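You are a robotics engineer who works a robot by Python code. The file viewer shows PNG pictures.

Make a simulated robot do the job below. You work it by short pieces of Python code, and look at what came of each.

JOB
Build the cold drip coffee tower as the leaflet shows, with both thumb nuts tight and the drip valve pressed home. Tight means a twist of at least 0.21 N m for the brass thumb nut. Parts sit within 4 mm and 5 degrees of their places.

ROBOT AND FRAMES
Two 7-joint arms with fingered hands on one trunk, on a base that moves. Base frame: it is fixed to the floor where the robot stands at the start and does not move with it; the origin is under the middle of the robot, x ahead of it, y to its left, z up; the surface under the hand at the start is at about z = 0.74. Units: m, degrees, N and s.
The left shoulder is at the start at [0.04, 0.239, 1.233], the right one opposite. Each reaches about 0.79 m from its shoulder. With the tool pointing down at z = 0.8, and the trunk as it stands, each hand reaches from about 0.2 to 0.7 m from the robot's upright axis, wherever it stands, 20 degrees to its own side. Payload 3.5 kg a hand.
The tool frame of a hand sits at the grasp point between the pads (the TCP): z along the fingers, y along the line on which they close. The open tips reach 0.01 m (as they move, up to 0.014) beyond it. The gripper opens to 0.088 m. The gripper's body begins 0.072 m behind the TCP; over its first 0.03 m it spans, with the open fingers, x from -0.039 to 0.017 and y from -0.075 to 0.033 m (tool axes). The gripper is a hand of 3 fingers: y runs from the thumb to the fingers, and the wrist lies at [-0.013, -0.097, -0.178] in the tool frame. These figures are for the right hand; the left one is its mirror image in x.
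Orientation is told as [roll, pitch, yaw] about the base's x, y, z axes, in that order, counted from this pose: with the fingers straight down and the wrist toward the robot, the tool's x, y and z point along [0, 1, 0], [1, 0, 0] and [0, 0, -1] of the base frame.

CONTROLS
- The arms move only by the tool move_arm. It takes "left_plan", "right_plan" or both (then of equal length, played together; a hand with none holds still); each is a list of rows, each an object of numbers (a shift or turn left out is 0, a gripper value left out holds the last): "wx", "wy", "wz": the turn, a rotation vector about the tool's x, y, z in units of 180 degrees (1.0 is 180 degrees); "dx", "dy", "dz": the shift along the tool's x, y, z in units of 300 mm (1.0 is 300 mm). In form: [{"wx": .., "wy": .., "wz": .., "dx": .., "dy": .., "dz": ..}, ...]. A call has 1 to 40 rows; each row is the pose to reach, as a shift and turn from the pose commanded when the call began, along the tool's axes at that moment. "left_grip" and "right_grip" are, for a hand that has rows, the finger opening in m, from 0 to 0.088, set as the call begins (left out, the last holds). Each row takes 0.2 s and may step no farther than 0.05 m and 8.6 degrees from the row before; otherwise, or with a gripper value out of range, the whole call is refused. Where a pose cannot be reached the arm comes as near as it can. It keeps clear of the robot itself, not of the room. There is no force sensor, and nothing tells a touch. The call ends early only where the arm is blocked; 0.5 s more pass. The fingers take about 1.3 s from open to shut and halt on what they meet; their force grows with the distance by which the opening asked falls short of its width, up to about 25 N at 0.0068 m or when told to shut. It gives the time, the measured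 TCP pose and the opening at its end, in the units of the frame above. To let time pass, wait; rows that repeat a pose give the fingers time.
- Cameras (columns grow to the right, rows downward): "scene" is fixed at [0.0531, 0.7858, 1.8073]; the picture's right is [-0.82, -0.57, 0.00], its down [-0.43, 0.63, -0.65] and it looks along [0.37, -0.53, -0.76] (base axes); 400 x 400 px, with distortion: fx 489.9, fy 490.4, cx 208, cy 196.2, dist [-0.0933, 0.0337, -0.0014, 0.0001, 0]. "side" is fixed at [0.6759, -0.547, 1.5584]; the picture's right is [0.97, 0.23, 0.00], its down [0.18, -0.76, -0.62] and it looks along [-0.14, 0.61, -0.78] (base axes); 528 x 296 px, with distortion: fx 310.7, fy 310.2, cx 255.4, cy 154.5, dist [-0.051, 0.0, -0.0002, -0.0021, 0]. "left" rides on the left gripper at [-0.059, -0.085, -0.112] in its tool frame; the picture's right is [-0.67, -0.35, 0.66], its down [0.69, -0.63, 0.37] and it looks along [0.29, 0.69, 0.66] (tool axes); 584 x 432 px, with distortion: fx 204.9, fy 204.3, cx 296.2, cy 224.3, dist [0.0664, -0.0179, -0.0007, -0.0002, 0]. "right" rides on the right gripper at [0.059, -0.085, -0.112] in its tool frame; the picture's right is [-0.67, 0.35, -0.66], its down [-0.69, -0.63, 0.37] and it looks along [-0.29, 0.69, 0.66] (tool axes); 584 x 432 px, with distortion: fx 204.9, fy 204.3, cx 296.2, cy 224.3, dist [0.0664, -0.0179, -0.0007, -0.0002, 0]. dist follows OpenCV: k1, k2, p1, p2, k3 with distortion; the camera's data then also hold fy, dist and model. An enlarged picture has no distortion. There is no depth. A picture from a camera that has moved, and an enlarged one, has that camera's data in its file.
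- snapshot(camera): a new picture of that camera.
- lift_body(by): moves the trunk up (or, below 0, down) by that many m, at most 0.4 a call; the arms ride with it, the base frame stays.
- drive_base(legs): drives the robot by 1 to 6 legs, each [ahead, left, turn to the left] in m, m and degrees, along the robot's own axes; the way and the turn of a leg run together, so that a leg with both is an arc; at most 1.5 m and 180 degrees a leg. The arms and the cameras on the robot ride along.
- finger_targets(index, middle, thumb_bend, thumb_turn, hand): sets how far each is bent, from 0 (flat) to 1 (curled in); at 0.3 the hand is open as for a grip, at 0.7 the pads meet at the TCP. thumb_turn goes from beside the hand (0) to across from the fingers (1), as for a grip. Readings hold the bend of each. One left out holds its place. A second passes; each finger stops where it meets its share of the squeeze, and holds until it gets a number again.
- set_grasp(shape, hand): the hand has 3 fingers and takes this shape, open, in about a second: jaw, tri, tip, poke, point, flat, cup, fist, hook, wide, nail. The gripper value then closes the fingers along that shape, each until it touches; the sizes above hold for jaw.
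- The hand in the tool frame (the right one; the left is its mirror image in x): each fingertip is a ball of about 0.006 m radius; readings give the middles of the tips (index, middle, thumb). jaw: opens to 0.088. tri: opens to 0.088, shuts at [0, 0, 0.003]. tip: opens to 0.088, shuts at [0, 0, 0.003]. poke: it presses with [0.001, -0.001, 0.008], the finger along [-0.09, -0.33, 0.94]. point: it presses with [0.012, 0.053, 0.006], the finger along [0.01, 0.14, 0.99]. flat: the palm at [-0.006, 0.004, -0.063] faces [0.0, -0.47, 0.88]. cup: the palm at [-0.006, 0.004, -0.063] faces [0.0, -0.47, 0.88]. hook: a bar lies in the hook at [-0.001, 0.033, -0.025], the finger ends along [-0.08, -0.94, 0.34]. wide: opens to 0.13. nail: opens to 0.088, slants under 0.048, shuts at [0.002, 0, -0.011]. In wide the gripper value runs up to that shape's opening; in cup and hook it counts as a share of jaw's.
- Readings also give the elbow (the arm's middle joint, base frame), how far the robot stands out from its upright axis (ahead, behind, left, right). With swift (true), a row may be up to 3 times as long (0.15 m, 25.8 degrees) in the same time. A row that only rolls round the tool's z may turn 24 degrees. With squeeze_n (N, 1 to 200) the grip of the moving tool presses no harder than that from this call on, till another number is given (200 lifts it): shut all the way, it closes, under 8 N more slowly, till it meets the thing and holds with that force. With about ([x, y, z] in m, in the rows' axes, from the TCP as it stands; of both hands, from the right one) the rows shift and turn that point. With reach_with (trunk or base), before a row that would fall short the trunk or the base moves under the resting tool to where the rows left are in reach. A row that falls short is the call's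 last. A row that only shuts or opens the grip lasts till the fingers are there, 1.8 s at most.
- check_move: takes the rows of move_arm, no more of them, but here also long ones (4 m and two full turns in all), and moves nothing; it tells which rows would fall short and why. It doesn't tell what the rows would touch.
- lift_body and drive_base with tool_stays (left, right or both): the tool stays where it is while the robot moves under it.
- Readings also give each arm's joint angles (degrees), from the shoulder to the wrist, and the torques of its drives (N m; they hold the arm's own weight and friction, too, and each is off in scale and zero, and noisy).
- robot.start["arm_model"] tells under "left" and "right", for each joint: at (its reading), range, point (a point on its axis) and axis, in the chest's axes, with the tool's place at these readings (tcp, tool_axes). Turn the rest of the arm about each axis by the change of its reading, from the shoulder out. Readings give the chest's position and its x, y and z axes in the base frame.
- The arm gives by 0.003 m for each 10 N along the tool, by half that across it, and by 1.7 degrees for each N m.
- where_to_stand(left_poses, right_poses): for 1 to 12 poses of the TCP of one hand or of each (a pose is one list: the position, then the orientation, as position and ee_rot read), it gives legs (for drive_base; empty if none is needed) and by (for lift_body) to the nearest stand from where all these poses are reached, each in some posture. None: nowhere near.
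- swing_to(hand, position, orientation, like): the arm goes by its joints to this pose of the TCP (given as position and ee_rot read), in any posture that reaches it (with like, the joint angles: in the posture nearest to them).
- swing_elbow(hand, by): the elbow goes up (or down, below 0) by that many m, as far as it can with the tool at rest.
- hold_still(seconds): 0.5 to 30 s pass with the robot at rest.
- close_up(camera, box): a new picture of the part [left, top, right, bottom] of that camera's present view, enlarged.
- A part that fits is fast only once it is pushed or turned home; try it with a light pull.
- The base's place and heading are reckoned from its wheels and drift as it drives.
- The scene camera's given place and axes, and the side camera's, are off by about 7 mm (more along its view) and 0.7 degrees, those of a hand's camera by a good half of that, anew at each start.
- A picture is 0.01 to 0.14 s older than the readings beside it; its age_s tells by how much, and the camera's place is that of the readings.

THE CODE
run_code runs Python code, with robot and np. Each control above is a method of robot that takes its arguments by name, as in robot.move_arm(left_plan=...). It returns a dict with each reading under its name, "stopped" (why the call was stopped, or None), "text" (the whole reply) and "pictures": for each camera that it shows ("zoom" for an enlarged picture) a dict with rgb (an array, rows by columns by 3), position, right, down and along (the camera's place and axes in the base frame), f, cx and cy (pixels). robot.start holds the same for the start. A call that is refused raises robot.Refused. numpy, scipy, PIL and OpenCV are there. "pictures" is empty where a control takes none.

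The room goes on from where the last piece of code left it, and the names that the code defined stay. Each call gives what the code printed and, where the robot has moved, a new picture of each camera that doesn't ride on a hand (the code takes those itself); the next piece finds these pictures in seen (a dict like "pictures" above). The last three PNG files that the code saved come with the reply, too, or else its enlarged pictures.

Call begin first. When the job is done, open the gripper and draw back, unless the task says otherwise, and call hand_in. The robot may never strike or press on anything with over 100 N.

Request:
begin()

```text
The code runs in /workdir/runs/start0.
t: 0.0
left_position: [0.4491, 0.2629, 1.0482]
left_ee_rot: [0.1, 0.1, 0.0]
left_finger_gap: 0.0875
left_shape: jaw
left_bend: [0.3, 0.3, 0.3, 0.97]
left_fingertips: [[-0.0044, 0.0484, 0.0022], [0.0082, 0.0501, 0.003], [-0.0001, -0.0498, 0.0014]]
left_joint angles: [36.6, -7.5, 24.0, 127.6, 63.8, -163.1, 53.9]
left_joint torques: [10.07, 0.24, -0.34, 2.38, 0.15, 0.4, 0.0]
left_elbow: [0.2134, 0.1901, 0.9917]
right_position: [0.4633, -0.1773, 0.9682]
right_ee_rot: [0.0, 0.1, 0.0]
right_finger_gap: 0.0878
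right_shape: jaw
right_bend: [0.3, 0.3, 0.3, 0.97]
right_fingertips: [[0.0046, 0.0485, 0.0021], [-0.009, 0.0507, 0.0028], [0.0004, -0.0501, 0.0009]]
right_joint angles: [22.8, 1.4, -3.2, 120.2, 42.3, -127.4, 54.0]
right_joint torques: [9.25, 0.18, 0.36, 4.28, -0.04, 0.2, 0.11]
right_elbow: [0.1606, -0.235, 0.9533]
trunk travel left (down, up): [-0.306, 0.148]
robot x, y, heading: [-0.0021, 0.0018, 0.2]
stands out: [0.528, 0.23, 0.332, 0.299]
chest position: [-0.0093, 0.0009, 1.2323]
chest axes: [[0.9981, 0.0, -0.0619], [0.0, 1.0, 0.0], [0.0619, 0.0, 0.9981]]
at 0 s; pictures: scene, side
```

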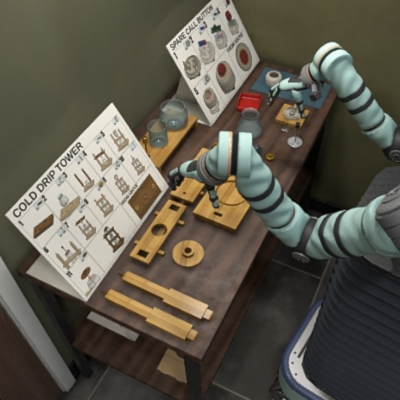

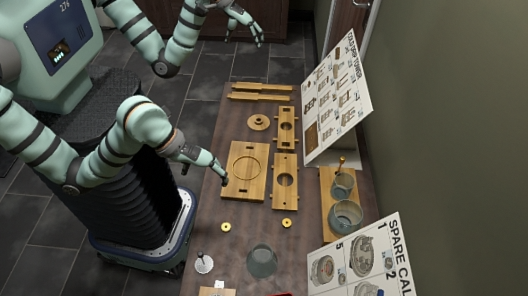

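```python
import numpy as np, cv2
from PIL import Image
def sv(p,name):
    Image.fromarray(np.asarray(p['rgb'] if isinstance(p,dict) else p).astype(np.uint8)).save(name)
print(robot.start.keys())
print(robot.start['arm_model'])
r=robot.close_up(camera='scene',box=[0,95,175,305]); 
print(r['text']); print({k:(v if k!='rgb' else v.shape) for k,v in r['pictures']['zoom'].items()})
sv(r['pictures']['zoom'],'a.png')
r=robot.snapshot(camera='left'); sv(r['pictures']['left'],'b.png')
print({k:(v if k!='rgb' else v.shape) for k,v in r['pictures']['left'].items()})
r=robot.snapshot(camera='right'); sv(r['pictures']['right'],'c.png')
```

```text
dict_keys(['stopped', 'text', 't', 'left_position', 'left_ee_rot', 'left_finger_gap', 'left_shape', 'left_bend', 'left_fingertips', 'left_joint angles', 'left_joint torques', 'left_elbow', 'right_position', 'right_ee_rot', 'right_finger_gap', 'right_shape', 'right_bend', 'right_fingertips', 'right_joint angles', 'right_joint torques', 'right_elbow', 'trunk travel left (down, up)', 'robot x, y, heading', 'stands out', 'chest position', 'chest axes', 'pictures', 'arm_model'])
{'left': {'at': [36.63, -7.48, 23.95, 127.6, 63.82, -163.1, 53.95], 'range': [[-66.0, 170.0], [-23.0, 147.0], [-147.0, 147.0], [2.0, 144.0], [-164.0, 164.0], [-164.0, 164.0], [-172.0, 172.0]], 'point': [[0.0373, 0.173, 0.0011], [0.0492, 0.2392, 0.0049], [0.0983, 0.2226, -0.0691], [0.237, 0.1907, -0.2272], [0.2942, 0.2176, -0.155], [0.3581, 0.275, 0.0194], [0.3939, 0.275, -0.0224]], 'axis': [[0.0006, -0.9553, -0.2956], [0.8013, -0.1763, 0.5717], [-0.5439, 0.1832, 0.8189], [0.0976, -0.9554, 0.2786], [-0.3284, -0.2952, -0.8972], [-0.857, -0.5097, -0.0761], [-0.6509, -0.0002, 0.7591]], 'slides': [False, False, False, False, False, False, False], 'tcp': [0.4659, 0.2623, -0.152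], 'tool_axes': [[-0.0001, 1.0, 0.0001], [0.998, 0.0001, 0.063], [0.063, 0.0001, -0.998]]}, 'right': {'at': [22.81, 1.35, -3.15, 120.18, 42.26, -127.39, 53.96], 'range': [[-66.0, 170.0], [-23.0, 147.0], [-147.0, 147.0], [2.0, 144.0], [-164.0, 164.0], [-164.0, 164.0], [-172.0, 172.0]], 'point': [[0.0373, -0.1731, 0.0011], [0.045, -0.24, 0.0026], [0.0789, -0.2401, -0.0812], [0.1843, -0.2355, -0.2659], [0.262, -0.2197, -0.2119], [0.3789, -0.1912, -0.0592], [0.4147, -0.1911, -0.101]], 'axis': [[-0.0006, -0.9554, 0.2955], [-0.921, -0.1145, -0.3723], [0.3749, -0.0014, -0.9271], [0.1561, -0.9856, 0.0646], [0.6015, 0.1468, 0.7853], [0.8572, -0.5094, 0.0755], [0.6505, 0.0001, -0.7595]], 'slides': [False, False, False, False, False, False, False], 'tcp': [0.4867, -0.1785, -0.2307], 'tool_axes': [[0.0, 1.0, 0.0001], [0.9981, 0.0, 0.0624], [0.0624, 0.0001, -0.9981]]}}
1.87 times; it has an f, cx and cy of its own
{'position': array([0.0531, 0.7858, 1.8073]), 'right': array([-0.824 , -0.5666,  0.    ]), 'down': array([-0.4327,  0.6294, -0.6455]), 'along': array([ 0.3657, -0.5319, -0.7638]), 'f': 915.4, 'cx': 401.2, 'cy': 192.2, 'age_s': 0.043, 'rgb': (400, 400, 3)}
{'position': array([0.3627, 0.2048, 1.159 ]), 'right': array([-0.3485, -0.6703, -0.6551]), 'down': array([-0.6307,  0.6848, -0.3651]), 'along': array([ 0.6934,  0.286 , -0.6614]), 'f': 204.9, 'cx': 296.2, 'cy': 224.3, 'fy': 204.3, 'dist': array([ 0.0664, -0.0179, -0.0007, -0.0002,  0.    ]), 'model': 'radial', 'age_s': 0.026, 'rgb': (432, 584, 3)}
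at 0 s; pictures: a.png, b.png, c.png
```

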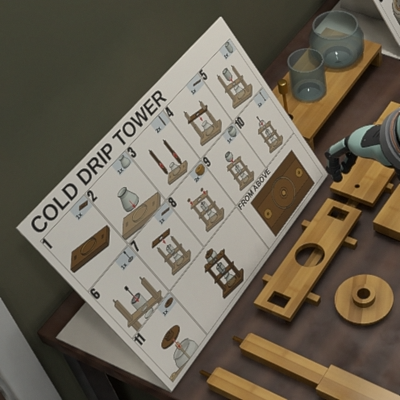

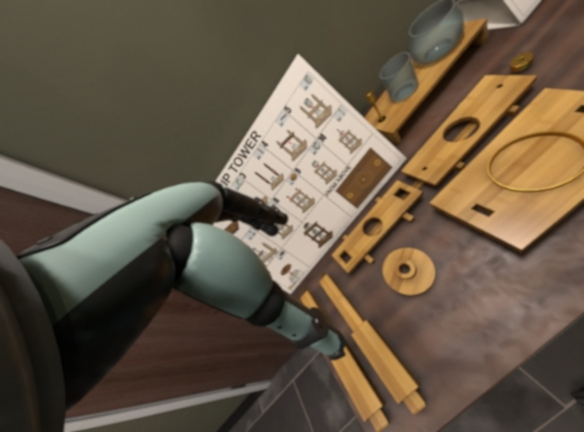

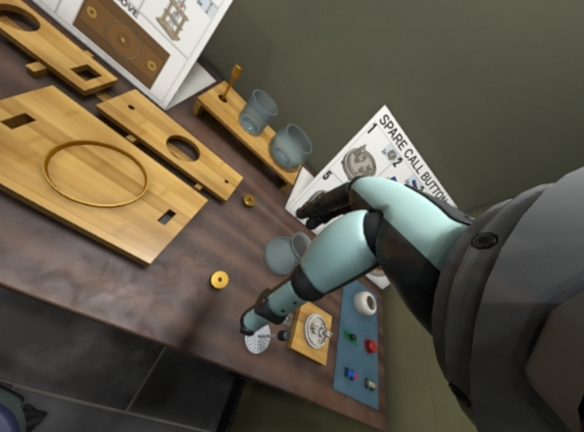

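```python
def zoom(cam,box):
    r=robot.close_up(camera=cam,box=box); return r['pictures']['zoom']
def mont(ims,cols):
    ims=[np.asarray(i['rgb'] if isinstance(i,dict) else i) for i in ims]
    h=max(i.shape[0] for i in ims); w=max(i.shape[1] for i in ims)
    rows=(len(ims)+cols-1)//cols
    M=np.zeros((rows*h,cols*w,3),np.uint8)
    for k,i in enumerate(ims):
        M[(k//cols)*h:(k//cols)*h+i.shape[0],(k%cols)*w:(k%cols)*w+i.shape[1]]=i
    return M
zs=[zoom('scene',b) for b in [[10,175,80,245],[55,145,125,215],[85,110,155,180],[40,235,110,305],[70,195,140,265],[105,150,175,220]]]
sv(mont(zs,3),'a.png')
zs=[zoom('side',b) for b in [[295,30,385,100],[295,90,385,170]]]
print(zs[0]['rgb'].shape)
sv(mont(zs,2),'b.png')
```

```text
(296, 528, 3)
at 0 s; pictures: a.png, b.png
```

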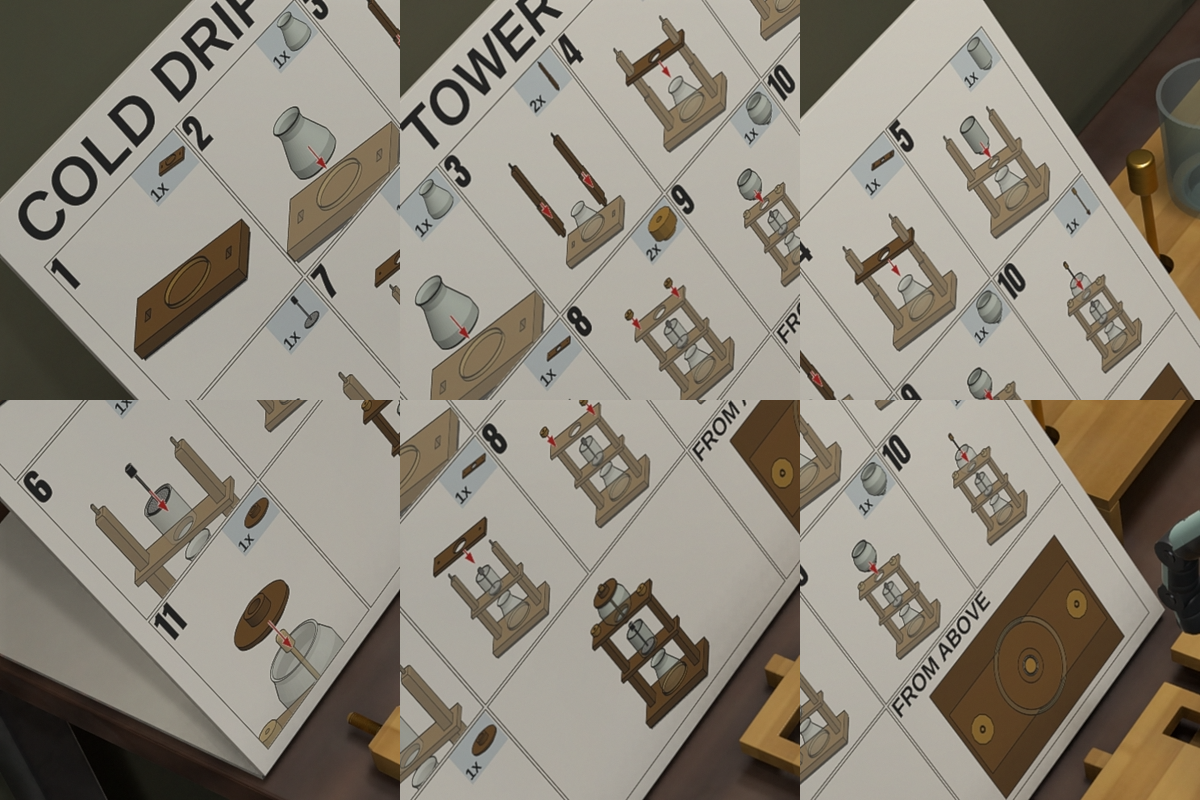

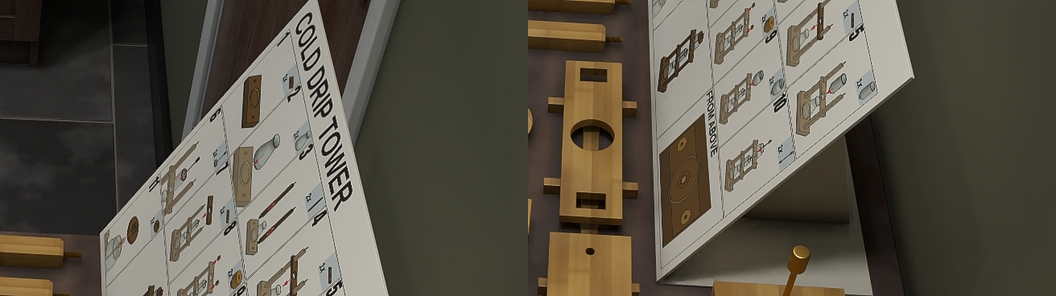

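```python
zs=[zoom('side',b) for b in [[210,70,315,130],[210,130,315,210],[300,140,400,240],[180,205,320,296]]]
sv(mont(zs,2),'a.png')
zs=[zoom('scene',b) for b in [[100,255,220,375],[125,185,215,275],[130,90,210,170],[225,90,315,180]]]
sv(mont(zs,2),'b.png')
zs=[zoom('left',b) for b in [[260,60,420,180],[250,160,400,280]]]
sv(mont(zs,2),'c.png')
```

```text
at 0 s; pictures: a.png, b.png, c.png
```

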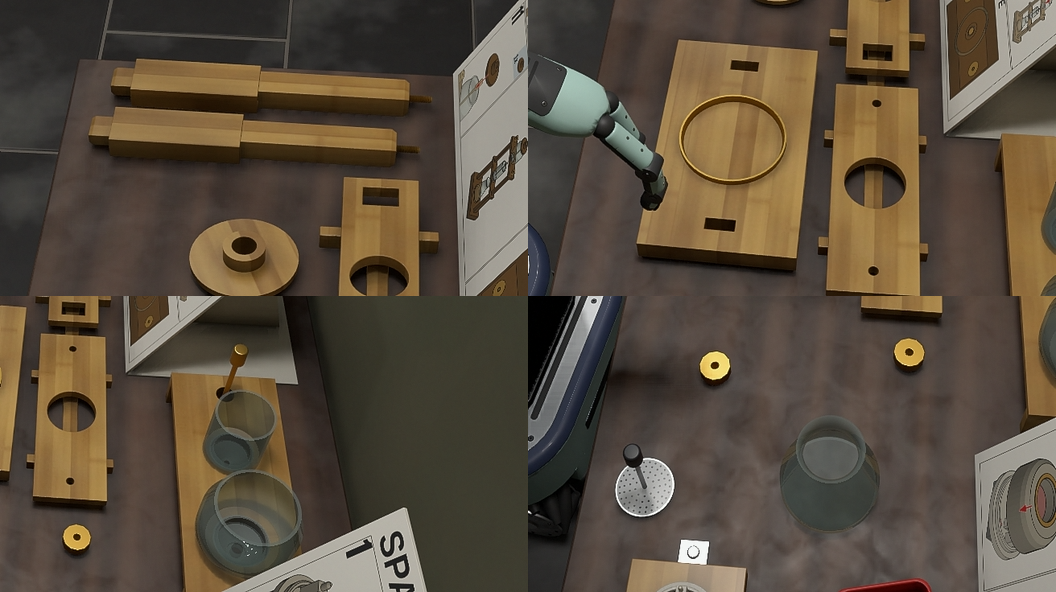

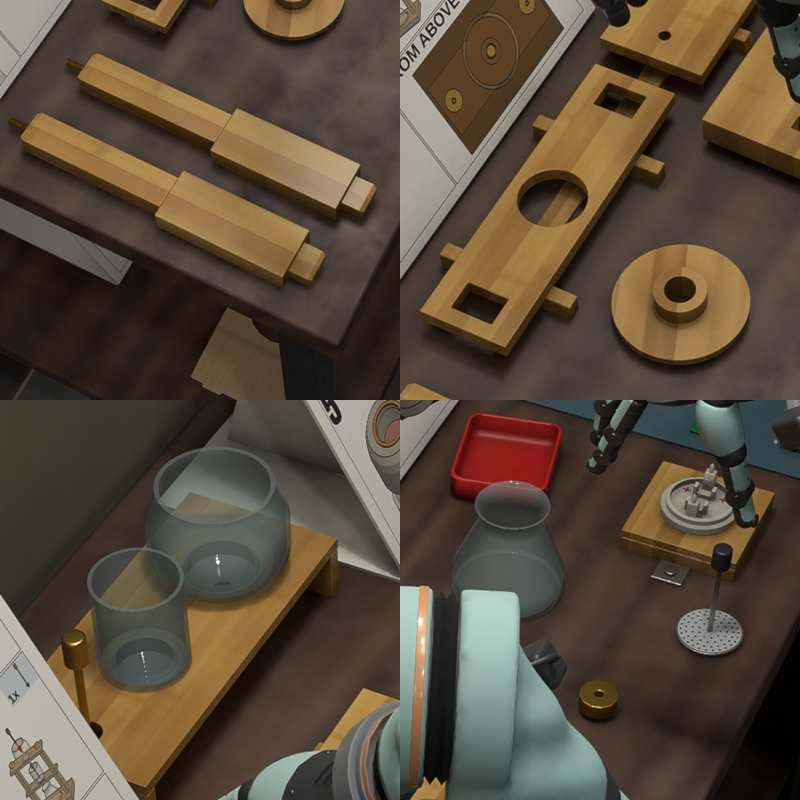

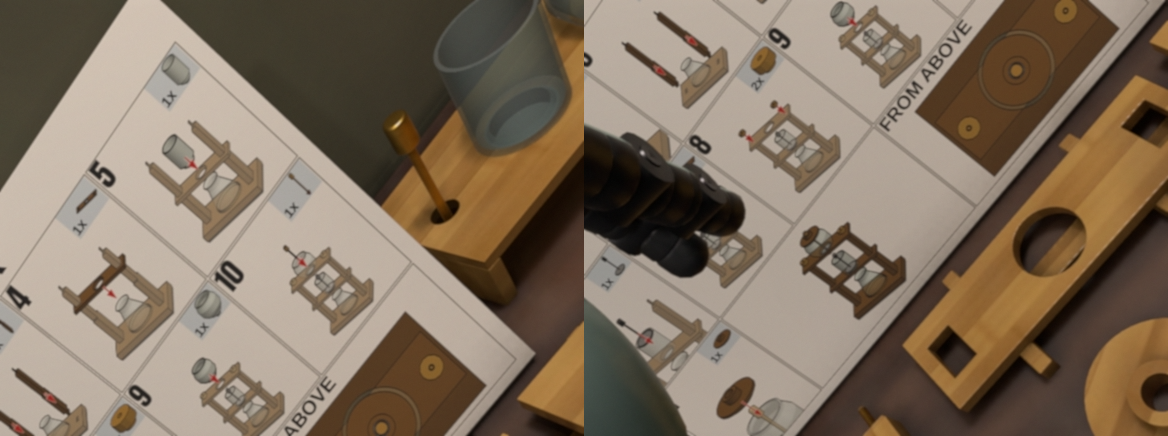

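```python
import time
from scipy.spatial.transform import Rotation as Rot
np.set_printoptions(precision=4,suppress=True,linewidth=150)
R0=np.array([[0,1,0],[1,0,0],[0,0,-1.]]).T
def rpy2R(e): return Rot.from_euler('xyz',e,degrees=True).as_matrix()@R0
def R2rpy(R): return Rot.from_matrix(R@R0.T).as_euler('xyz',degrees=True)
def camR(p): 
    M=np.array([p['right'],p['down'],p['along']],float).T
    u,s,vt=np.linalg.svd(M); return u@vt
def camK(p): return np.array([[p['f'],0,p['cx']],[0,p.get('fy',p['f']),p['cy']],[0,0,1.]])
def ray(p,uv):
    d=np.array(p.get('dist',np.zeros(5)),float)
    n=cv2.undistortPointsIter(np.array([[uv]],float),camK(p),d,None,None,(3,50,1e-9))[0,0] if hasattr(cv2,'undistortPointsIter') else cv2.undistortPoints(np.array([[uv]],float),camK(p),d)[0,0]
    v=camR(p)@np.array([n[0],n[1],1]); return np.array(p['position'],float),v/np.linalg.norm(v)
def onz(p,uv,z):
    o,v=ray(p,uv); return o+v*(z-o[2])/v[2]
def proj(p,X):
    X=np.atleast_2d(np.array(X,float)); Xc=(X-p['position'])@camR(p)
    d=np.array(p.get('dist',np.zeros(5)),float)
    return cv2.projectPoints(Xc.reshape(-1,1,3),np.zeros(3),np.zeros(3),camK(p),d)[0][:,0]
def tri(obs):
    A=np.zeros((3,3));b=np.zeros(3);rs=[]
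    for p,uv in obs:
        o,v=ray(p,uv);M=np.eye(3)-np.outer(v,v);A+=M;b+=M@o;rs.append((o,M))
    X=np.linalg.solve(A,b); return X,[round(float(np.linalg.norm(M@(X-o))*1000),1) for o,M in rs]
def ortho(p,z,x0,x1,y0,y1,res=0.001,grid=0.05):
    # top view: picture up = +x, picture left = +y
    xs=np.arange(x1,x0,-res); ys=np.arange(y1,y0,-res)
    X,Y=np.meshgrid(xs,ys,indexing='ij')
    P=np.stack([X.ravel(),Y.ravel(),np.full(X.size,z)],1)
    Xc=(P-p['position'])@camR(p)
    x=Xc[:,0]/Xc[:,2];y=Xc[:,1]/Xc[:,2]
    d=np.array(p.get('dist',np.zeros(5)),float);r2=x*x+y*y
    k=1+d[0]*r2+d[1]*r2**2+d[4]*r2**3
    xd=x*k+2*d[2]*x*y+d[3]*(r2+2*x*x); yd=y*k+d[2]*(r2+2*y*y)+2*d[3]*x*y
    u=xd*p['f']+p['cx']; v=yd*p.get('fy',p['f'])+p['cy']
    bad=(Xc[:,2]<=0)|(r2>4); u[bad]=-10
    im=cv2.remap(np.ascontiguousarray(p['rgb']),u.reshape(X.shape).astype(np.float32),v.reshape(X.shape).astype(np.float32),cv2.INTER_CUBIC)
    if grid:
        ov=im.copy()
        for gx in np.arange(np.ceil(x0/grid)*grid,x1,grid):
            r=int(round((x1-gx)/res)); cv2.line(ov,(0,r),(im.shape[1],r),(0,255,255),1); cv2.putText(im,'%.3f'%gx,(2,r-2),0,0.35,(255,255,255),1);cv2.putText(ov,'%.3f'%gx,(2,r-2),0,0.35,(255,255,255),1)
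        for gy in np.arange(np.ceil(y0/grid)*grid,y1,grid):
            c=int(round((y1-gy)/res)); cv2.line(ov,(c,0),(c,im.shape[0]),(0,255,255),1); cv2.putText(im,'%.3f'%gy,(c+2,10),0,0.35,(255,255,255),1);cv2.putText(ov,'%.3f'%gy,(c+2,10),0,0.35,(255,255,255),1)
        im=cv2.addWeighted(im,0.7,ov,0.3,0)
    return im
S0=robot.start['pictures']
sv(mont([ortho(S0['scene'],0.75,0.25,0.95,-0.55,0.65),ortho(S0['side'],0.75,0.25,0.95,-0.55,0.65)],1),'a.png')
```

```text
at 0 s; pictures: a.png
```

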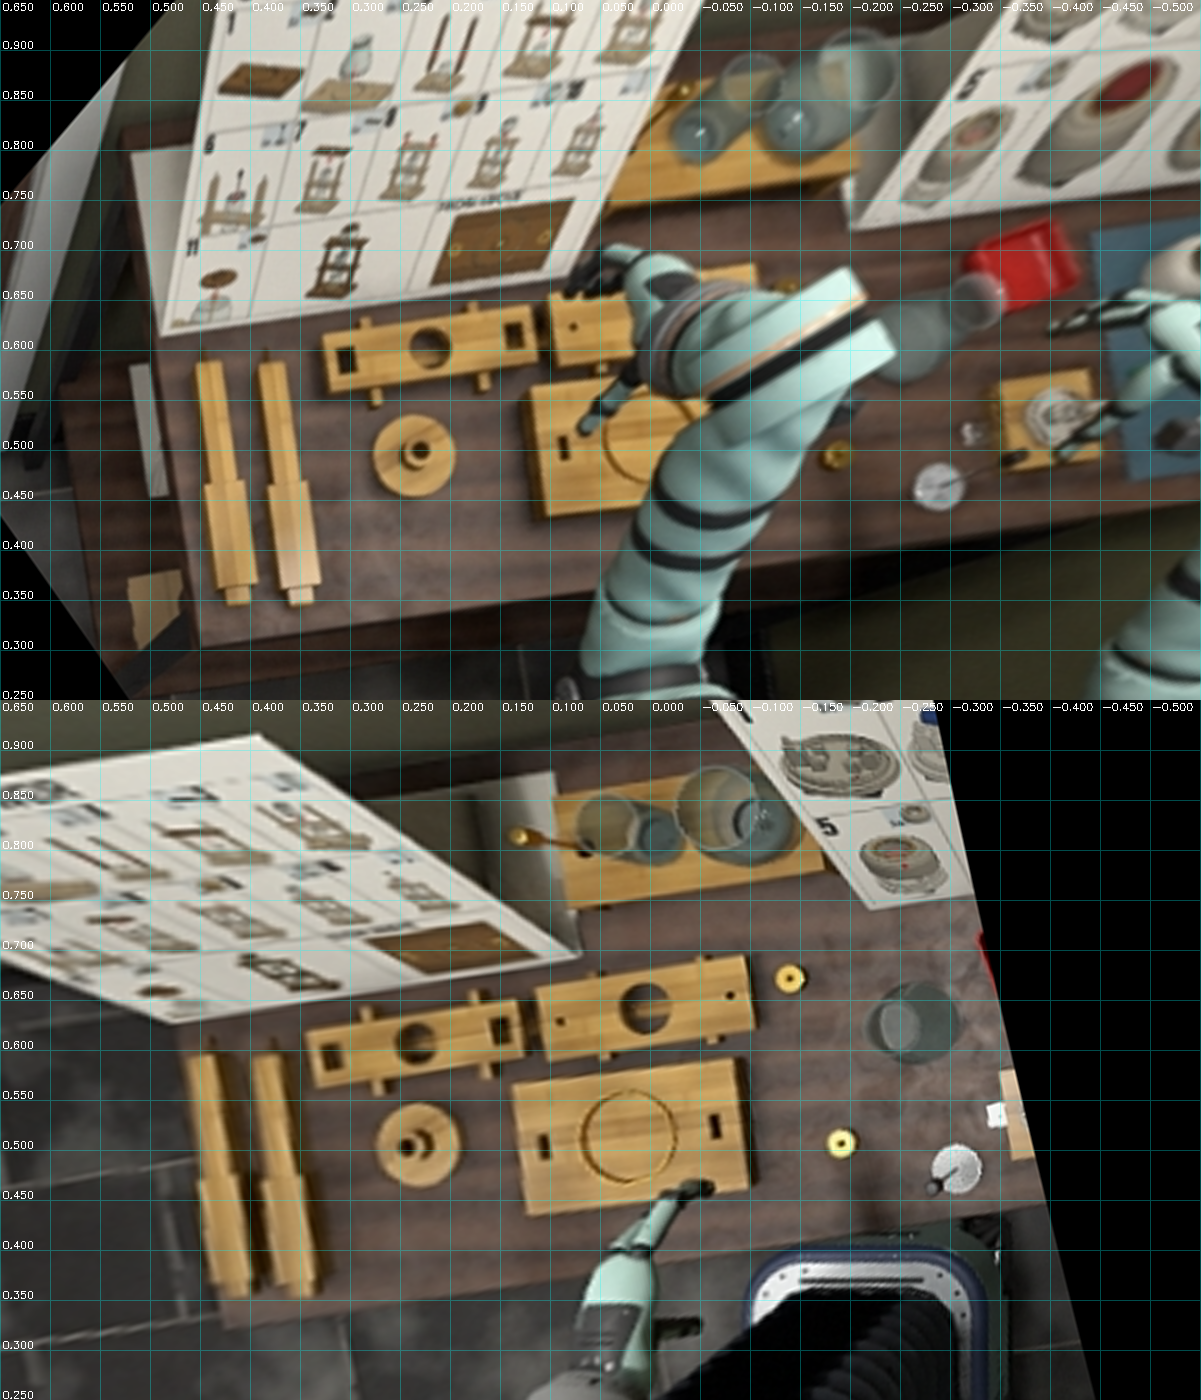

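```python
from scipy.spatial.transform import Slerp
LAST=robot.start
print(LAST['left_position'],LAST['left_ee_rot'])
def pose(h,r=None):
    r=r or LAST; return np.array(r[h+'_position'],float),rpy2R(r[h+'_ee_rot'])
CMD={h:pose(h) for h in ['left','right']}
def asR(R): 
    R=np.array(R,float); return rpy2R(R) if R.shape==(3,) else R
def row(p0,Rs,p,R):
    d=Rs.T@(np.array(p)-p0)/0.3; w=Rot.from_matrix(Rs.T@R).as_rotvec()/np.pi
    return dict(wx=float(w[0]),wy=float(w[1]),wz=float(w[2]),dx=float(d[0]),dy=float(d[1]),dz=float(d[2]))
def interp(p0,Ra,p,R,step=0.03,astep=7):
    p=np.array(p,float); rv=Rot.from_matrix(Ra.T@R).as_rotvec()
    n=max(1,int(np.ceil(np.linalg.norm(p-p0)/step-1e-9)),int(np.ceil(np.degrees(np.linalg.norm(rv))/astep-1e-9)))
    return [(p0+(p-p0)*k/n,Ra@Rot.from_rotvec(rv*k/n).as_matrix()) for k in range(1,n+1)]
def upd(r):
    global LAST
    if r.get('left_position') is not None: LAST=r
    return r
def st(h):
    r=LAST; p,R=pose(h); e=p-CMD[h][0]; ea=np.degrees(Rot.from_matrix(R@CMD[h][1].T).as_rotvec())
    print(h,'t',r['t'],'pos',p,'rot',r[h+'_ee_rot'],'gap',r[h+'_finger_gap'],'err mm',np.round(e*1000,1),'deg',np.round(ea,2),'q',r[h+'_joint angles'],'stop',r['stopped'])
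def play(h,path,grip=None,sync=True,quiet=False,**kw):
    ok=True
    for i in range(0,len(path),40):
        seg=path[i:i+40]; p0,Ra=CMD[h]
        a={h+'_plan':[row(p0,Ra,p,R) for p,R in seg]}
        if grip is not None: a[h+'_grip']=grip
        r=upd(robot.move_arm(**a,**kw)); CMD[h]=seg[-1]
        if r['stopped']:
            print('STOPPED',r['stopped']); ok=False; st(h); CMD[h]=pose(h); return False
    if not quiet: st(h)
    if sync: CMD[h]=pose(h)
    return ok
def go(h,p=None,R=None,step=0.03,astep=7,**kw):
    p0,Ra=CMD[h]; p=p0 if p is None else np.array(p,float); R=Ra if R is None else asR(R)
    return play(h,interp(p0,Ra,p,R,step,astep),**kw)
def via(h,pts,step=0.03,astep=7,**kw):
    p0,Ra=CMD[h]; path=[]
    for p,R in pts:
        p=p0 if p is None else np.array(p,float); R=Ra if R is None else asR(R)
        path+=interp(p0,Ra,p,R,step,astep); p0,Ra=p,R
    return play(h,path,**kw)
def rel(h,d,**kw): return go(h,CMD[h][0]+np.array(d,float),**kw)
def grip(h,g,n=1,**kw):
    kw.setdefault('sync',False); return play(h,[CMD[h]]*n,grip=g,**kw)
def chk(h,pts):
    p0,Ra=CMD[h]; rows=[row(p0,Ra,np.array(p,float),asR(R)) for p,R in pts]
    r=robot.check_move(**{h+'_plan':rows}); print(r['text']); return r
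def snap(c):
    r=robot.snapshot(camera=c); return r['pictures'][c]
chk('right',[([0.80,-0.11,0.90],[0,0,7])])
chk('right',[([0.80,-0.11,0.90],[0,-25,7])])
chk('left',[([0.45,0.36,0.76],[0,0,97])])
print(robot.where_to_stand(right_poses=[[0.80,-0.11,0.85,0,0,7],[0.5,0.02,1.15,0,0,7],[0.5,-0.19,0.75,0,0,0]])['text'])
```

```text
[0.4491, 0.2629, 1.0482] [0.1, 0.1, 0.0]
right hand would fall short: row 1 (row 1: the arm is stretched; short by 0.095 m and 2.0 degrees; the last pose is in reach with the trunk moved by -0.2 m; with reach_with the robot looks for a place from which the rows are in reach)
right fingertips at the last pose, as now bent (base frame): [[0.848, -0.1, 0.9], [0.851, -0.114, 0.899], [0.75, -0.117, 0.901]]
right hand would fall short: row 1 (row 1: the arm is stretched; short by 0.053 m and 4.0 degrees; the last pose is in reach with the trunk moved by -0.15 m; with reach_with the robot looks for a place from which the rows are in reach)
right fingertips at the last pose, as now bent (base frame): [[0.844, -0.101, 0.921], [0.847, -0.114, 0.921], [0.755, -0.117, 0.88]]
every row is in reach
left fingertips at the last pose, as now bent (base frame): [[0.448, 0.408, 0.76], [0.434, 0.408, 0.759], [0.455, 0.309, 0.761]]
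legs: [[0.15, 0.0, 0.0], [0.0, 0.0, 15.0]]
by: -0.1
at 0 s; pictures: scene, side
```

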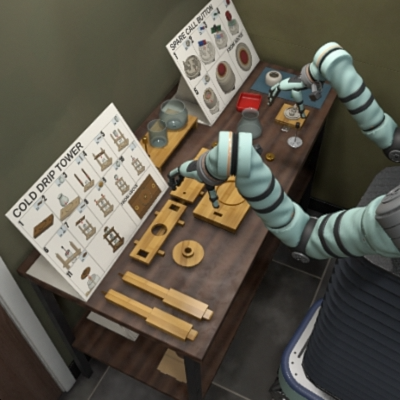

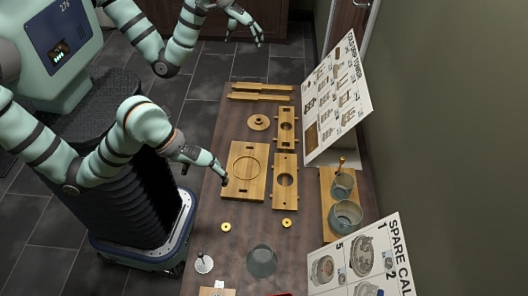

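```python
AM=robot.start['arm_model']
def chest(r=None):
    r=r or LAST; M=np.array(r['chest axes'],float).T; u,s,vt=np.linalg.svd(M); return np.array(r['chest position'],float),u@vt
def fk(h,q,ch=None):
    m=AM[h]; c,C=ch or chest()
    R=np.eye(3); t=np.zeros(3); pts=[]; axs=[]
    for i in range(7):
        a=np.array(m['axis'][i]); a=a/np.linalg.norm(a); p=np.array(m['point'][i])
        pts.append(c+C@(R@p+t)); axs.append(C@R@a)
        Ri=Rot.from_rotvec(a*np.radians(q[i]-m['at'][i])).as_matrix()
        t=t+R@(p-Ri@p); R=R@Ri
    T=np.array(m['tool_axes']).T
    return c+C@(R@np.array(m['tcp'])+t), C@R@T, np.array(pts), np.array(axs)
def ik(h,p,R,q0,ch=None,it=80):
    R=asR(R); q=np.array(q0,float); lo,hi=np.array(AM[h]['range']).T; lo=lo+2; hi=hi-2
    for k in range(it):
        x,X,P,A=fk(h,q,ch)
        e=np.r_[np.array(p)-x,0.2*Rot.from_matrix(R@X.T).as_rotvec()]
        if np.linalg.norm(e)<2e-4: break
        J=np.vstack([np.cross(A,x-P).T,0.2*A.T])
        act=np.ones(7)
        for _ in range(3):
            Ja=J*act; dq=Ja.T@np.linalg.solve(Ja@Ja.T+1e-4*np.eye(6),e)
            b=((q<=lo+1e-6)&(dq<0))|((q>=hi-1e-6)&(dq>0))
            if not b.any(): break
            act[b]=0
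        dq=np.degrees(dq); s=max(1,np.abs(dq).max()/15); q=np.clip(q+dq/s,lo,hi)
    return q,np.linalg.norm(e),P
for h in ['left','right']:
    x,X,P,A=fk(h,LAST[h+'_joint angles']); print(x,R2rpy(X)); print(P)
for e in [[0,0,0],[0,15,0],[0,30,0],[0,0,45],[0,0,90],[0,0,-45],[0,20,45],[20,0,45],[-20,0,45],[0,-20,45]]:
    q,err,P=ik('right',[0.48,-0.05,0.92],e,LAST['right_joint angles']); print('R',e,q.round(),round(err,4),P[3].round(2))
for e in [[0,0,0],[0,15,0],[0,30,0],[0,0,-45],[0,0,-90],[0,0,45],[0,0,90],[0,20,-45],[20,0,-45],[-20,0,-45],[0,-20,-45]]:
    q,err,P=ik('left',[0.46,0.25,0.90],e,LAST['left_joint angles']); print('L',e,q.round(),round(err,4),P[3].round(2))
```

```text
[0.4461 0.2634 1.0514] [ 0.0029 -0.016   0.0241]
[[0.028  0.1739 1.2311]
 [0.0401 0.2401 1.2341]
 [0.0845 0.2235 1.1572]
 [0.213  0.1916 0.9908]
 [0.2746 0.2185 1.0592]
 [0.3493 0.2761 1.2292]
 [0.3824 0.2761 1.1853]]
[ 0.4621 -0.1775  0.9719] [-0.0128 -0.0334  0.0274]
[[ 0.028  -0.1722  1.2311]
 [ 0.0358 -0.2391  1.2321]
 [ 0.0644 -0.2393  1.1464]
 [ 0.1582 -0.2348  0.9555]
 [ 0.239  -0.219   1.0046]
 [ 0.3651 -0.1902  1.1498]
 [ 0.3983 -0.1901  1.1058]]
R [0, 0, 0] [  26.   -4.  -21.  103.   24. -111.   63.] 0.0 [ 0.17 -0.2   0.96]
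R [0, 15, 0] [  34.  -10.  -10.   93.   35. -128.   65.] 0.0001 [ 0.2  -0.16  0.99]
R [0, 30, 0] [  44.  -15.    3.   79.   43. -142.   69.] 0.0001 [ 0.23 -0.13  1.02]
R [0, 0, 45] [  30.    8.  -18.  100.   59. -102.   20.] 0.0 [ 0.2  -0.26  0.98]
R [0, 0, 90] [  40.   10.  -14.   82.   92. -115.  -17.] 0.0001 [ 0.24 -0.26  1.01]
R [0, 0, -45] [  30.  -21.  -14.   88.   -2. -126.  103.] 0.0 [ 0.16 -0.11  0.99]
R [0, 20, 45] [  40.   -2.  -12.   86.   62. -130.   31.] 0.0 [ 0.23 -0.2   1.  ]
R [20, 0, 45] [  32.    3.   -4.   90.   75. -110.   20.] 0.0 [ 0.2  -0.23  0.98]
R [-20, 0, 45] [ 31.  13. -32. 106.  40. -98.  24.] 0.0 [ 0.2  -0.28  0.98]
R [0, -20, 45] [ 20.  17. -22. 107.  54. -68.   7.] 0.0 [ 0.15 -0.31  0.96]
L [0, 0, 0] [  13.   10.    1.  115.   41. -105.   40.] 0.0001 [0.11 0.29 0.94]
L [0, 15, 0] [  23.    7.    6.  106.   52. -129.   48.] 0.0 [0.16 0.27 0.96]
L [0, 30, 0] [  33.    0.   16.   93.   57. -150.   55.] 0.0 [0.21 0.23 0.98]
L [0, 0, -45] [  20.    8.   16.  104.   74. -120.   -4.] 0.0 [0.15 0.28 0.95]
L [0, 0, -90] [  33.    9.   22.   85.  113. -162.  -13.] 0.0001 [0.21 0.28 0.99]
L [0, 0, 45] [  18.   -0.   -4.  110.   14. -122.   85.] 0.0 [0.13 0.23 0.95]
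L [0, 0, 90] [  30.  -16.   11.   93.   -6. -138.  124.] 0.0001 [0.18 0.15 0.98]
L [0, 20, -45] [  29.    5.   12.   97.   71. -143.   13.] 0.0 [0.19 0.26 0.97]
L [20, 0, -45] [ 11.  18.  -1. 115.  55. -95.  -9.] 0.0 [0.1  0.33 0.95]
L [-20, 0, -45] [  31.    2.   34.   90.   91. -146.   11.] 0.0 [0.2  0.25 0.98]
L [0, -20, -45] [ 12.   8.  21. 105.  83. -99. -23.] 0.0001 [0.1  0.29 0.94]
at 0 s; pictures: none, as the robot has not moved
```

```python
VIEWS=[]
def tiles(cam,n=2,W=None):
    W,H={'left':(584,432),'right':(584,432),'scene':(400,400),'side':(528,296)}[cam]
    out=[]
    for i in range(n):
        for j in range(n):
            out.append(zoom(cam,[W*j/n,H*i/n,W*(j+1)/n,H*(i+1)/n]))
    return out
def view(cam,n=3):
    v=dict(cam=cam,full=snap(cam),tiles=tiles(cam,n),id=len(VIEWS))
    if cam in('left','right'): v['pose']=pose(cam)
    VIEWS.append(v); return v
t0=time.time()
view('right'); view('left'); print(time.time()-t0)
for p,e in [([0.46,-0.12,0.92],[0,15,30]),([0.45,-0.10,0.90],[0,10,70]),([0.50,-0.03,0.95],[0,25,45])]:
    go('right',p,e); view('right')
sv(mont([v['full'] for v in VIEWS[2:]],2),'a.png')
print(time.time()-t0)
```

```text
13.586358070373535
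right t 2.1 pos [ 0.4602 -0.1207  0.9207] rot [0.0, 15.1, 30.1] gap 0.0879 err mm [ 0.2 -0.7  0.7] deg [-0.05  0.09  0.1 ] q [31.8, 13.3, -16.4, 103.4, 69.3, -127.2, 47.9] stop None
right t 3.8 pos [ 0.4495 -0.0995  0.9001] rot [0.0, 10.0, 69.6] gap 0.0879 err mm [-0.5  0.5  0.1] deg [ 0.   0.  -0.4] q [31.9, 16.4, -18.7, 98.2, 82.1, -116.0, 6.3] stop None
right t 5.3 pos [ 0.5003 -0.0299  0.9522] rot [0.0, 25.0, 45.2] gap 0.0879 err mm [0.3 0.1 2.2] deg [ 0.  -0.   0.2] q [56.9, 11.9, -32.5, 76.5, 83.4, -123.2, 45.3] stop None
41.72483968734741
at 5 s; pictures: scene, side, a.png
```

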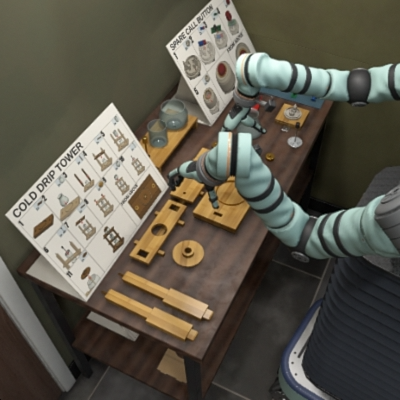

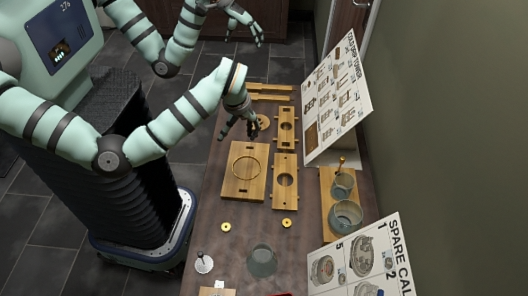

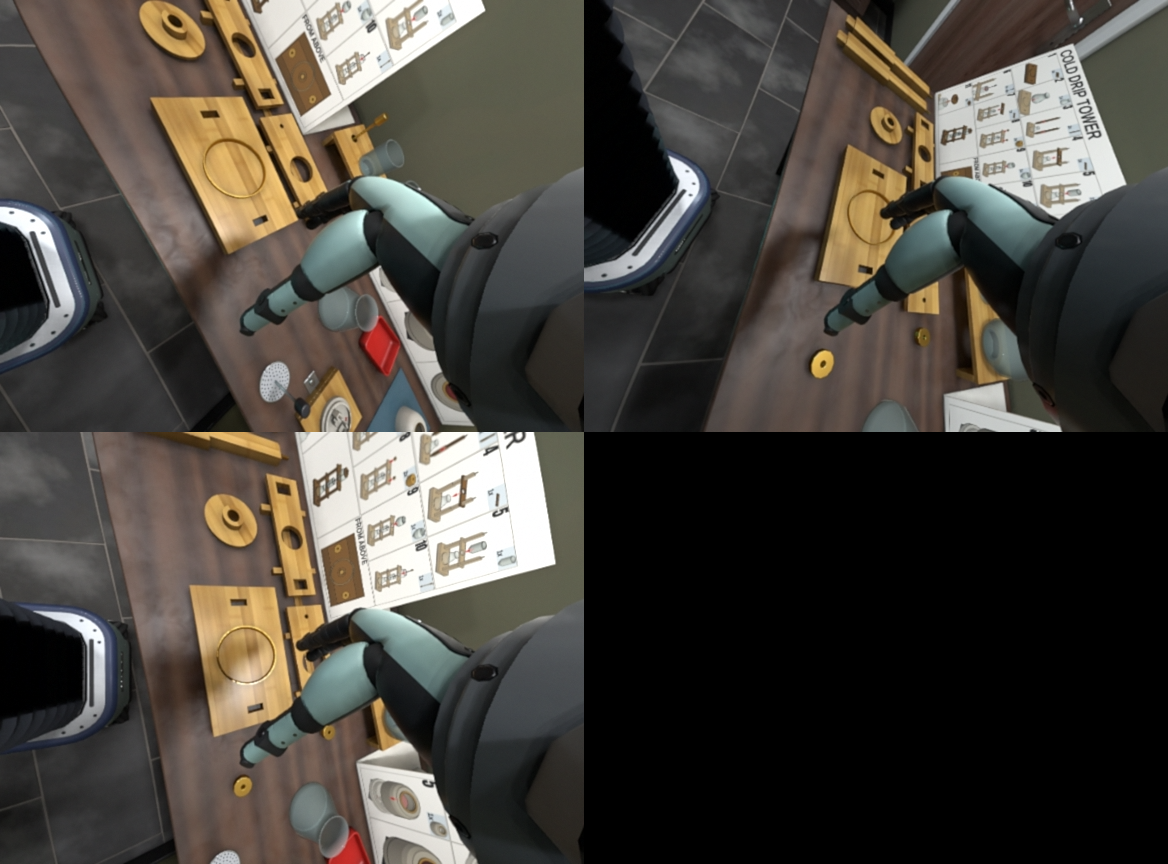

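```python
n0=len(VIEWS)
for p,e in [([0.58,-0.02,0.90],[0,0,40]),([0.56,-0.10,0.98],[15,0,10]),([0.50,-0.12,0.88],[-15,-10,30]),([0.48,-0.20,0.98],[0,10,0])]:
    go('right',p,e); view('right')
for p,e in [([0.46,0.30,0.92],[0,15,-30]),([0.50,0.22,0.90],[0,0,-45]),([0.50,0.30,0.90],[0,0,10]),([0.50,0.18,0.97],[-15,10,-10]),([0.46,0.36,0.88],[15,-10,-30]),([0.44,0.33,0.90],[0,10,30])]:
    go('left',p,e); view('left')
sv(mont([v['full'] for v in VIEWS[n0:n0+4]],2),'a.png')
sv(mont([v['full'] for v in VIEWS[n0+4:]],2),'b.png')
```

```text
right t 7.2 pos [ 0.5807 -0.0177  0.8986] rot [-0.1, -0.1, 40.1] gap 0.0877 err mm [ 0.7  2.3 -1.4] deg [-0.01 -0.14  0.1 ] q [49.3, 12.1, -29.5, 69.8, 56.8, -76.7, 18.7] stop None
right t 8.8 pos [ 0.5587 -0.1041  0.9818] rot [15.1, -0.1, 9.7] gap 0.0877 err mm [-1.3 -4.1  1.8] deg [ 0.12 -0.08 -0.3 ] q [41.0, 19.7, -16.3, 94.4, 60.9, -98.2, 58.1] stop None
right t 10.6 pos [ 0.4989 -0.1204  0.8779] rot [-15.1, -10.0, 30.2] gap 0.0877 err mm [-1.1 -0.4 -2.1] deg [-0.09 -0.05  0.18] q [24.4, 26.4, -34.4, 106.5, 29.1, -75.6, 36.5] stop None
right t 12.3 pos [ 0.4818 -0.1986  0.983 ] rot [-0.1, 10.1, 0.1] gap 0.0877 err mm [1.8 1.4 3. ] deg [-0.1   0.1   0.12] q [33.2, 18.4, -7.8, 110.8, 71.7, -141.0, 77.3] stop None
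left t 14.5 pos [0.4608 0.2983 0.922 ] rot [-0.1, 15.0, -29.9] gap 0.0875 err mm [ 0.8 -1.7  2. ] deg [-0.08  0.05  0.13] q [25.8, 14.8, 13.9, 102.8, 76.9, -137.9, 24.5] stop None
left t 15.8 pos [0.497  0.2208 0.9005] rot [-0.1, 0.4, -45.0] gap 0.0875 err mm [-3.   0.8  0.5] deg [0.21 0.35 0.  ] q [24.7, 12.9, 7.2, 97.4, 71.8, -110.0, -1.3] stop None
left t 17.8 pos [0.5009 0.2988 0.8985] rot [-0.4, -0.2, 9.8] gap 0.0875 err mm [ 0.9 -1.2 -1.5] deg [-0.36 -0.27 -0.2 ] q [18.4, 12.7, 6.5, 106.1, 37.4, -101.7, 42.7] stop None
left t 19.3 pos [0.5018 0.1812 0.9703] rot [-14.8, 9.7, -9.9] gap 0.0875 err mm [1.8 1.2 0.3] deg [ 0.14 -0.33  0.07] q [32.8, 12.8, 2.4, 103.0, 72.8, -127.8, 58.8] stop None
left t 21.3 pos [0.4575 0.3597 0.8805] rot [15.0, -10.0, -30.0] gap 0.0875 err mm [-2.5 -0.3  0.5] deg [ 0. -0. -0.] q [2.6, 25.6, 11.4, 108.9, 60.8, -74.6, -14.8] stop None
left t 23.8 pos [0.4406 0.3295 0.8999] rot [0.2, 10.3, 30.0] gap 0.0875 err mm [ 0.6 -0.5 -0.1] deg [ 0.02  0.36 -0.04] q [16.1, 12.3, 9.4, 112.3, 44.5, -127.4, 69.9] stop None
at 24 s; pictures: scene, side, a.png, b.png
```

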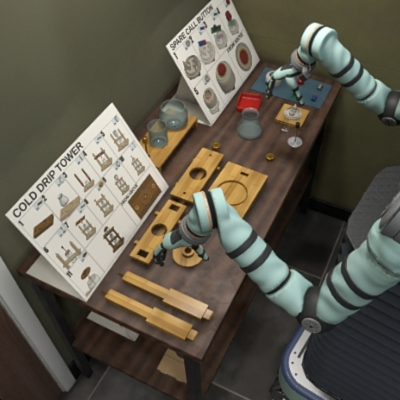

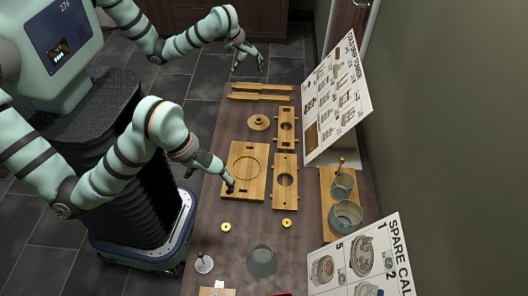

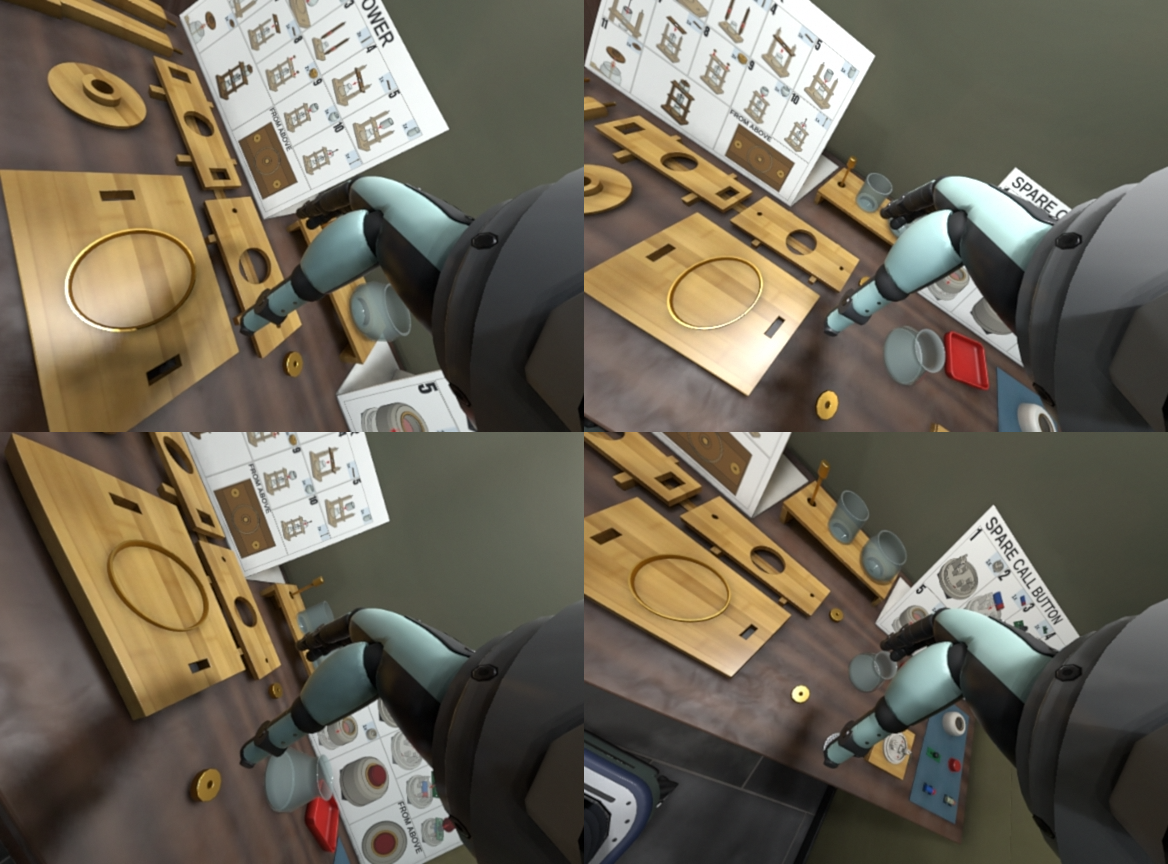

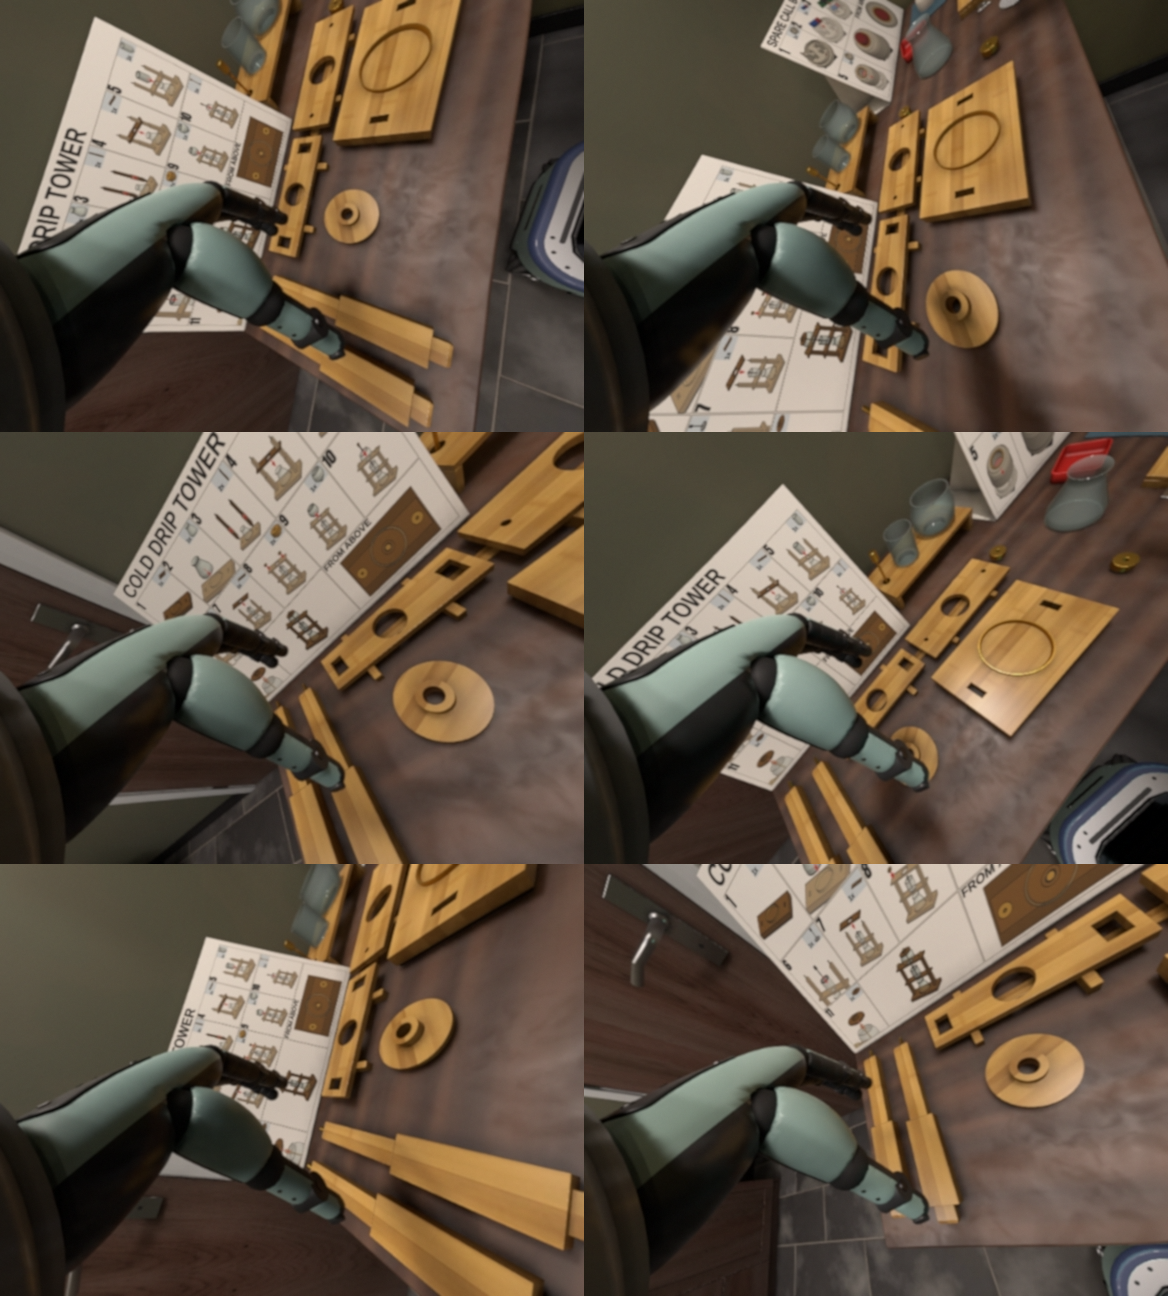

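```python
vs=view('scene',4); vd=view('side',4)
def compose(v):
    T=v['tiles']; f=float(np.median([t['f'] for t in T]))
    x0=min(-t['cx']/t['f'] for t in T); x1=max((t['rgb'].shape[1]-t['cx'])/t['f'] for t in T)
    y0=min(-t['cy']/t['f'] for t in T); y1=max((t['rgb'].shape[0]-t['cy'])/t['f'] for t in T)
    W=int((x1-x0)*f);H=int((y1-y0)*f); cx=-x0*f; cy=-y0*f
    acc=np.zeros((H,W,3),np.float32); ws=np.zeros((H,W),np.float32)
    for t in T:
        s=f/t['f']; M=np.array([[s,0,cx-s*t['cx']],[0,s,cy-s*t['cy']]])
        h,w=t['rgb'].shape[:2]
        wy=np.minimum(np.arange(h)+1,h-np.arange(h));wx=np.minimum(np.arange(w)+1,w-np.arange(w))
        wt=np.minimum(wy[:,None],wx[None,:]).astype(np.float32)**2
        im=cv2.warpAffine(t['rgb'].astype(np.float32),M,(W,H),flags=cv2.INTER_CUBIC,borderMode=cv2.BORDER_REPLICATE); w_=cv2.warpAffine(wt,M,(W,H))
        acc+=im*w_[...,None]; ws+=w_
    im=np.clip(acc/np.maximum(ws,1e-6)[...,None],0,255).astype(np.uint8)
    p={k:v['full'][k] for k in ['position','right','down','along']}; p.update(rgb=im,f=f,cx=cx,cy=cy); return p
for v in VIEWS: v['hi']=compose(v)
print([(t['f'],t['cx'],t['cy']) for t in VIEWS[5]['tiles']],VIEWS[5]['hi']['rgb'].shape)
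sv(VIEWS[5]['hi'],'a.png'); sv(VIEWS[-3]['hi'],'b.png')
```

```text
[(632.2, 879.8, 668.2), (628.8, 304.1, 666.4), (636.0, -273.6, 669.8), (632.8, 875.5, 242.8), (623.7, 304.1, 242.6), (631.3, -266.7, 242.7), (637.9, 884.2, -187.7), (626.4, 304.2, -182.4), (640.3, -277.0, -188.4)] (1294, 1732, 3)
at 24 s; pictures: a.png, b.png
```

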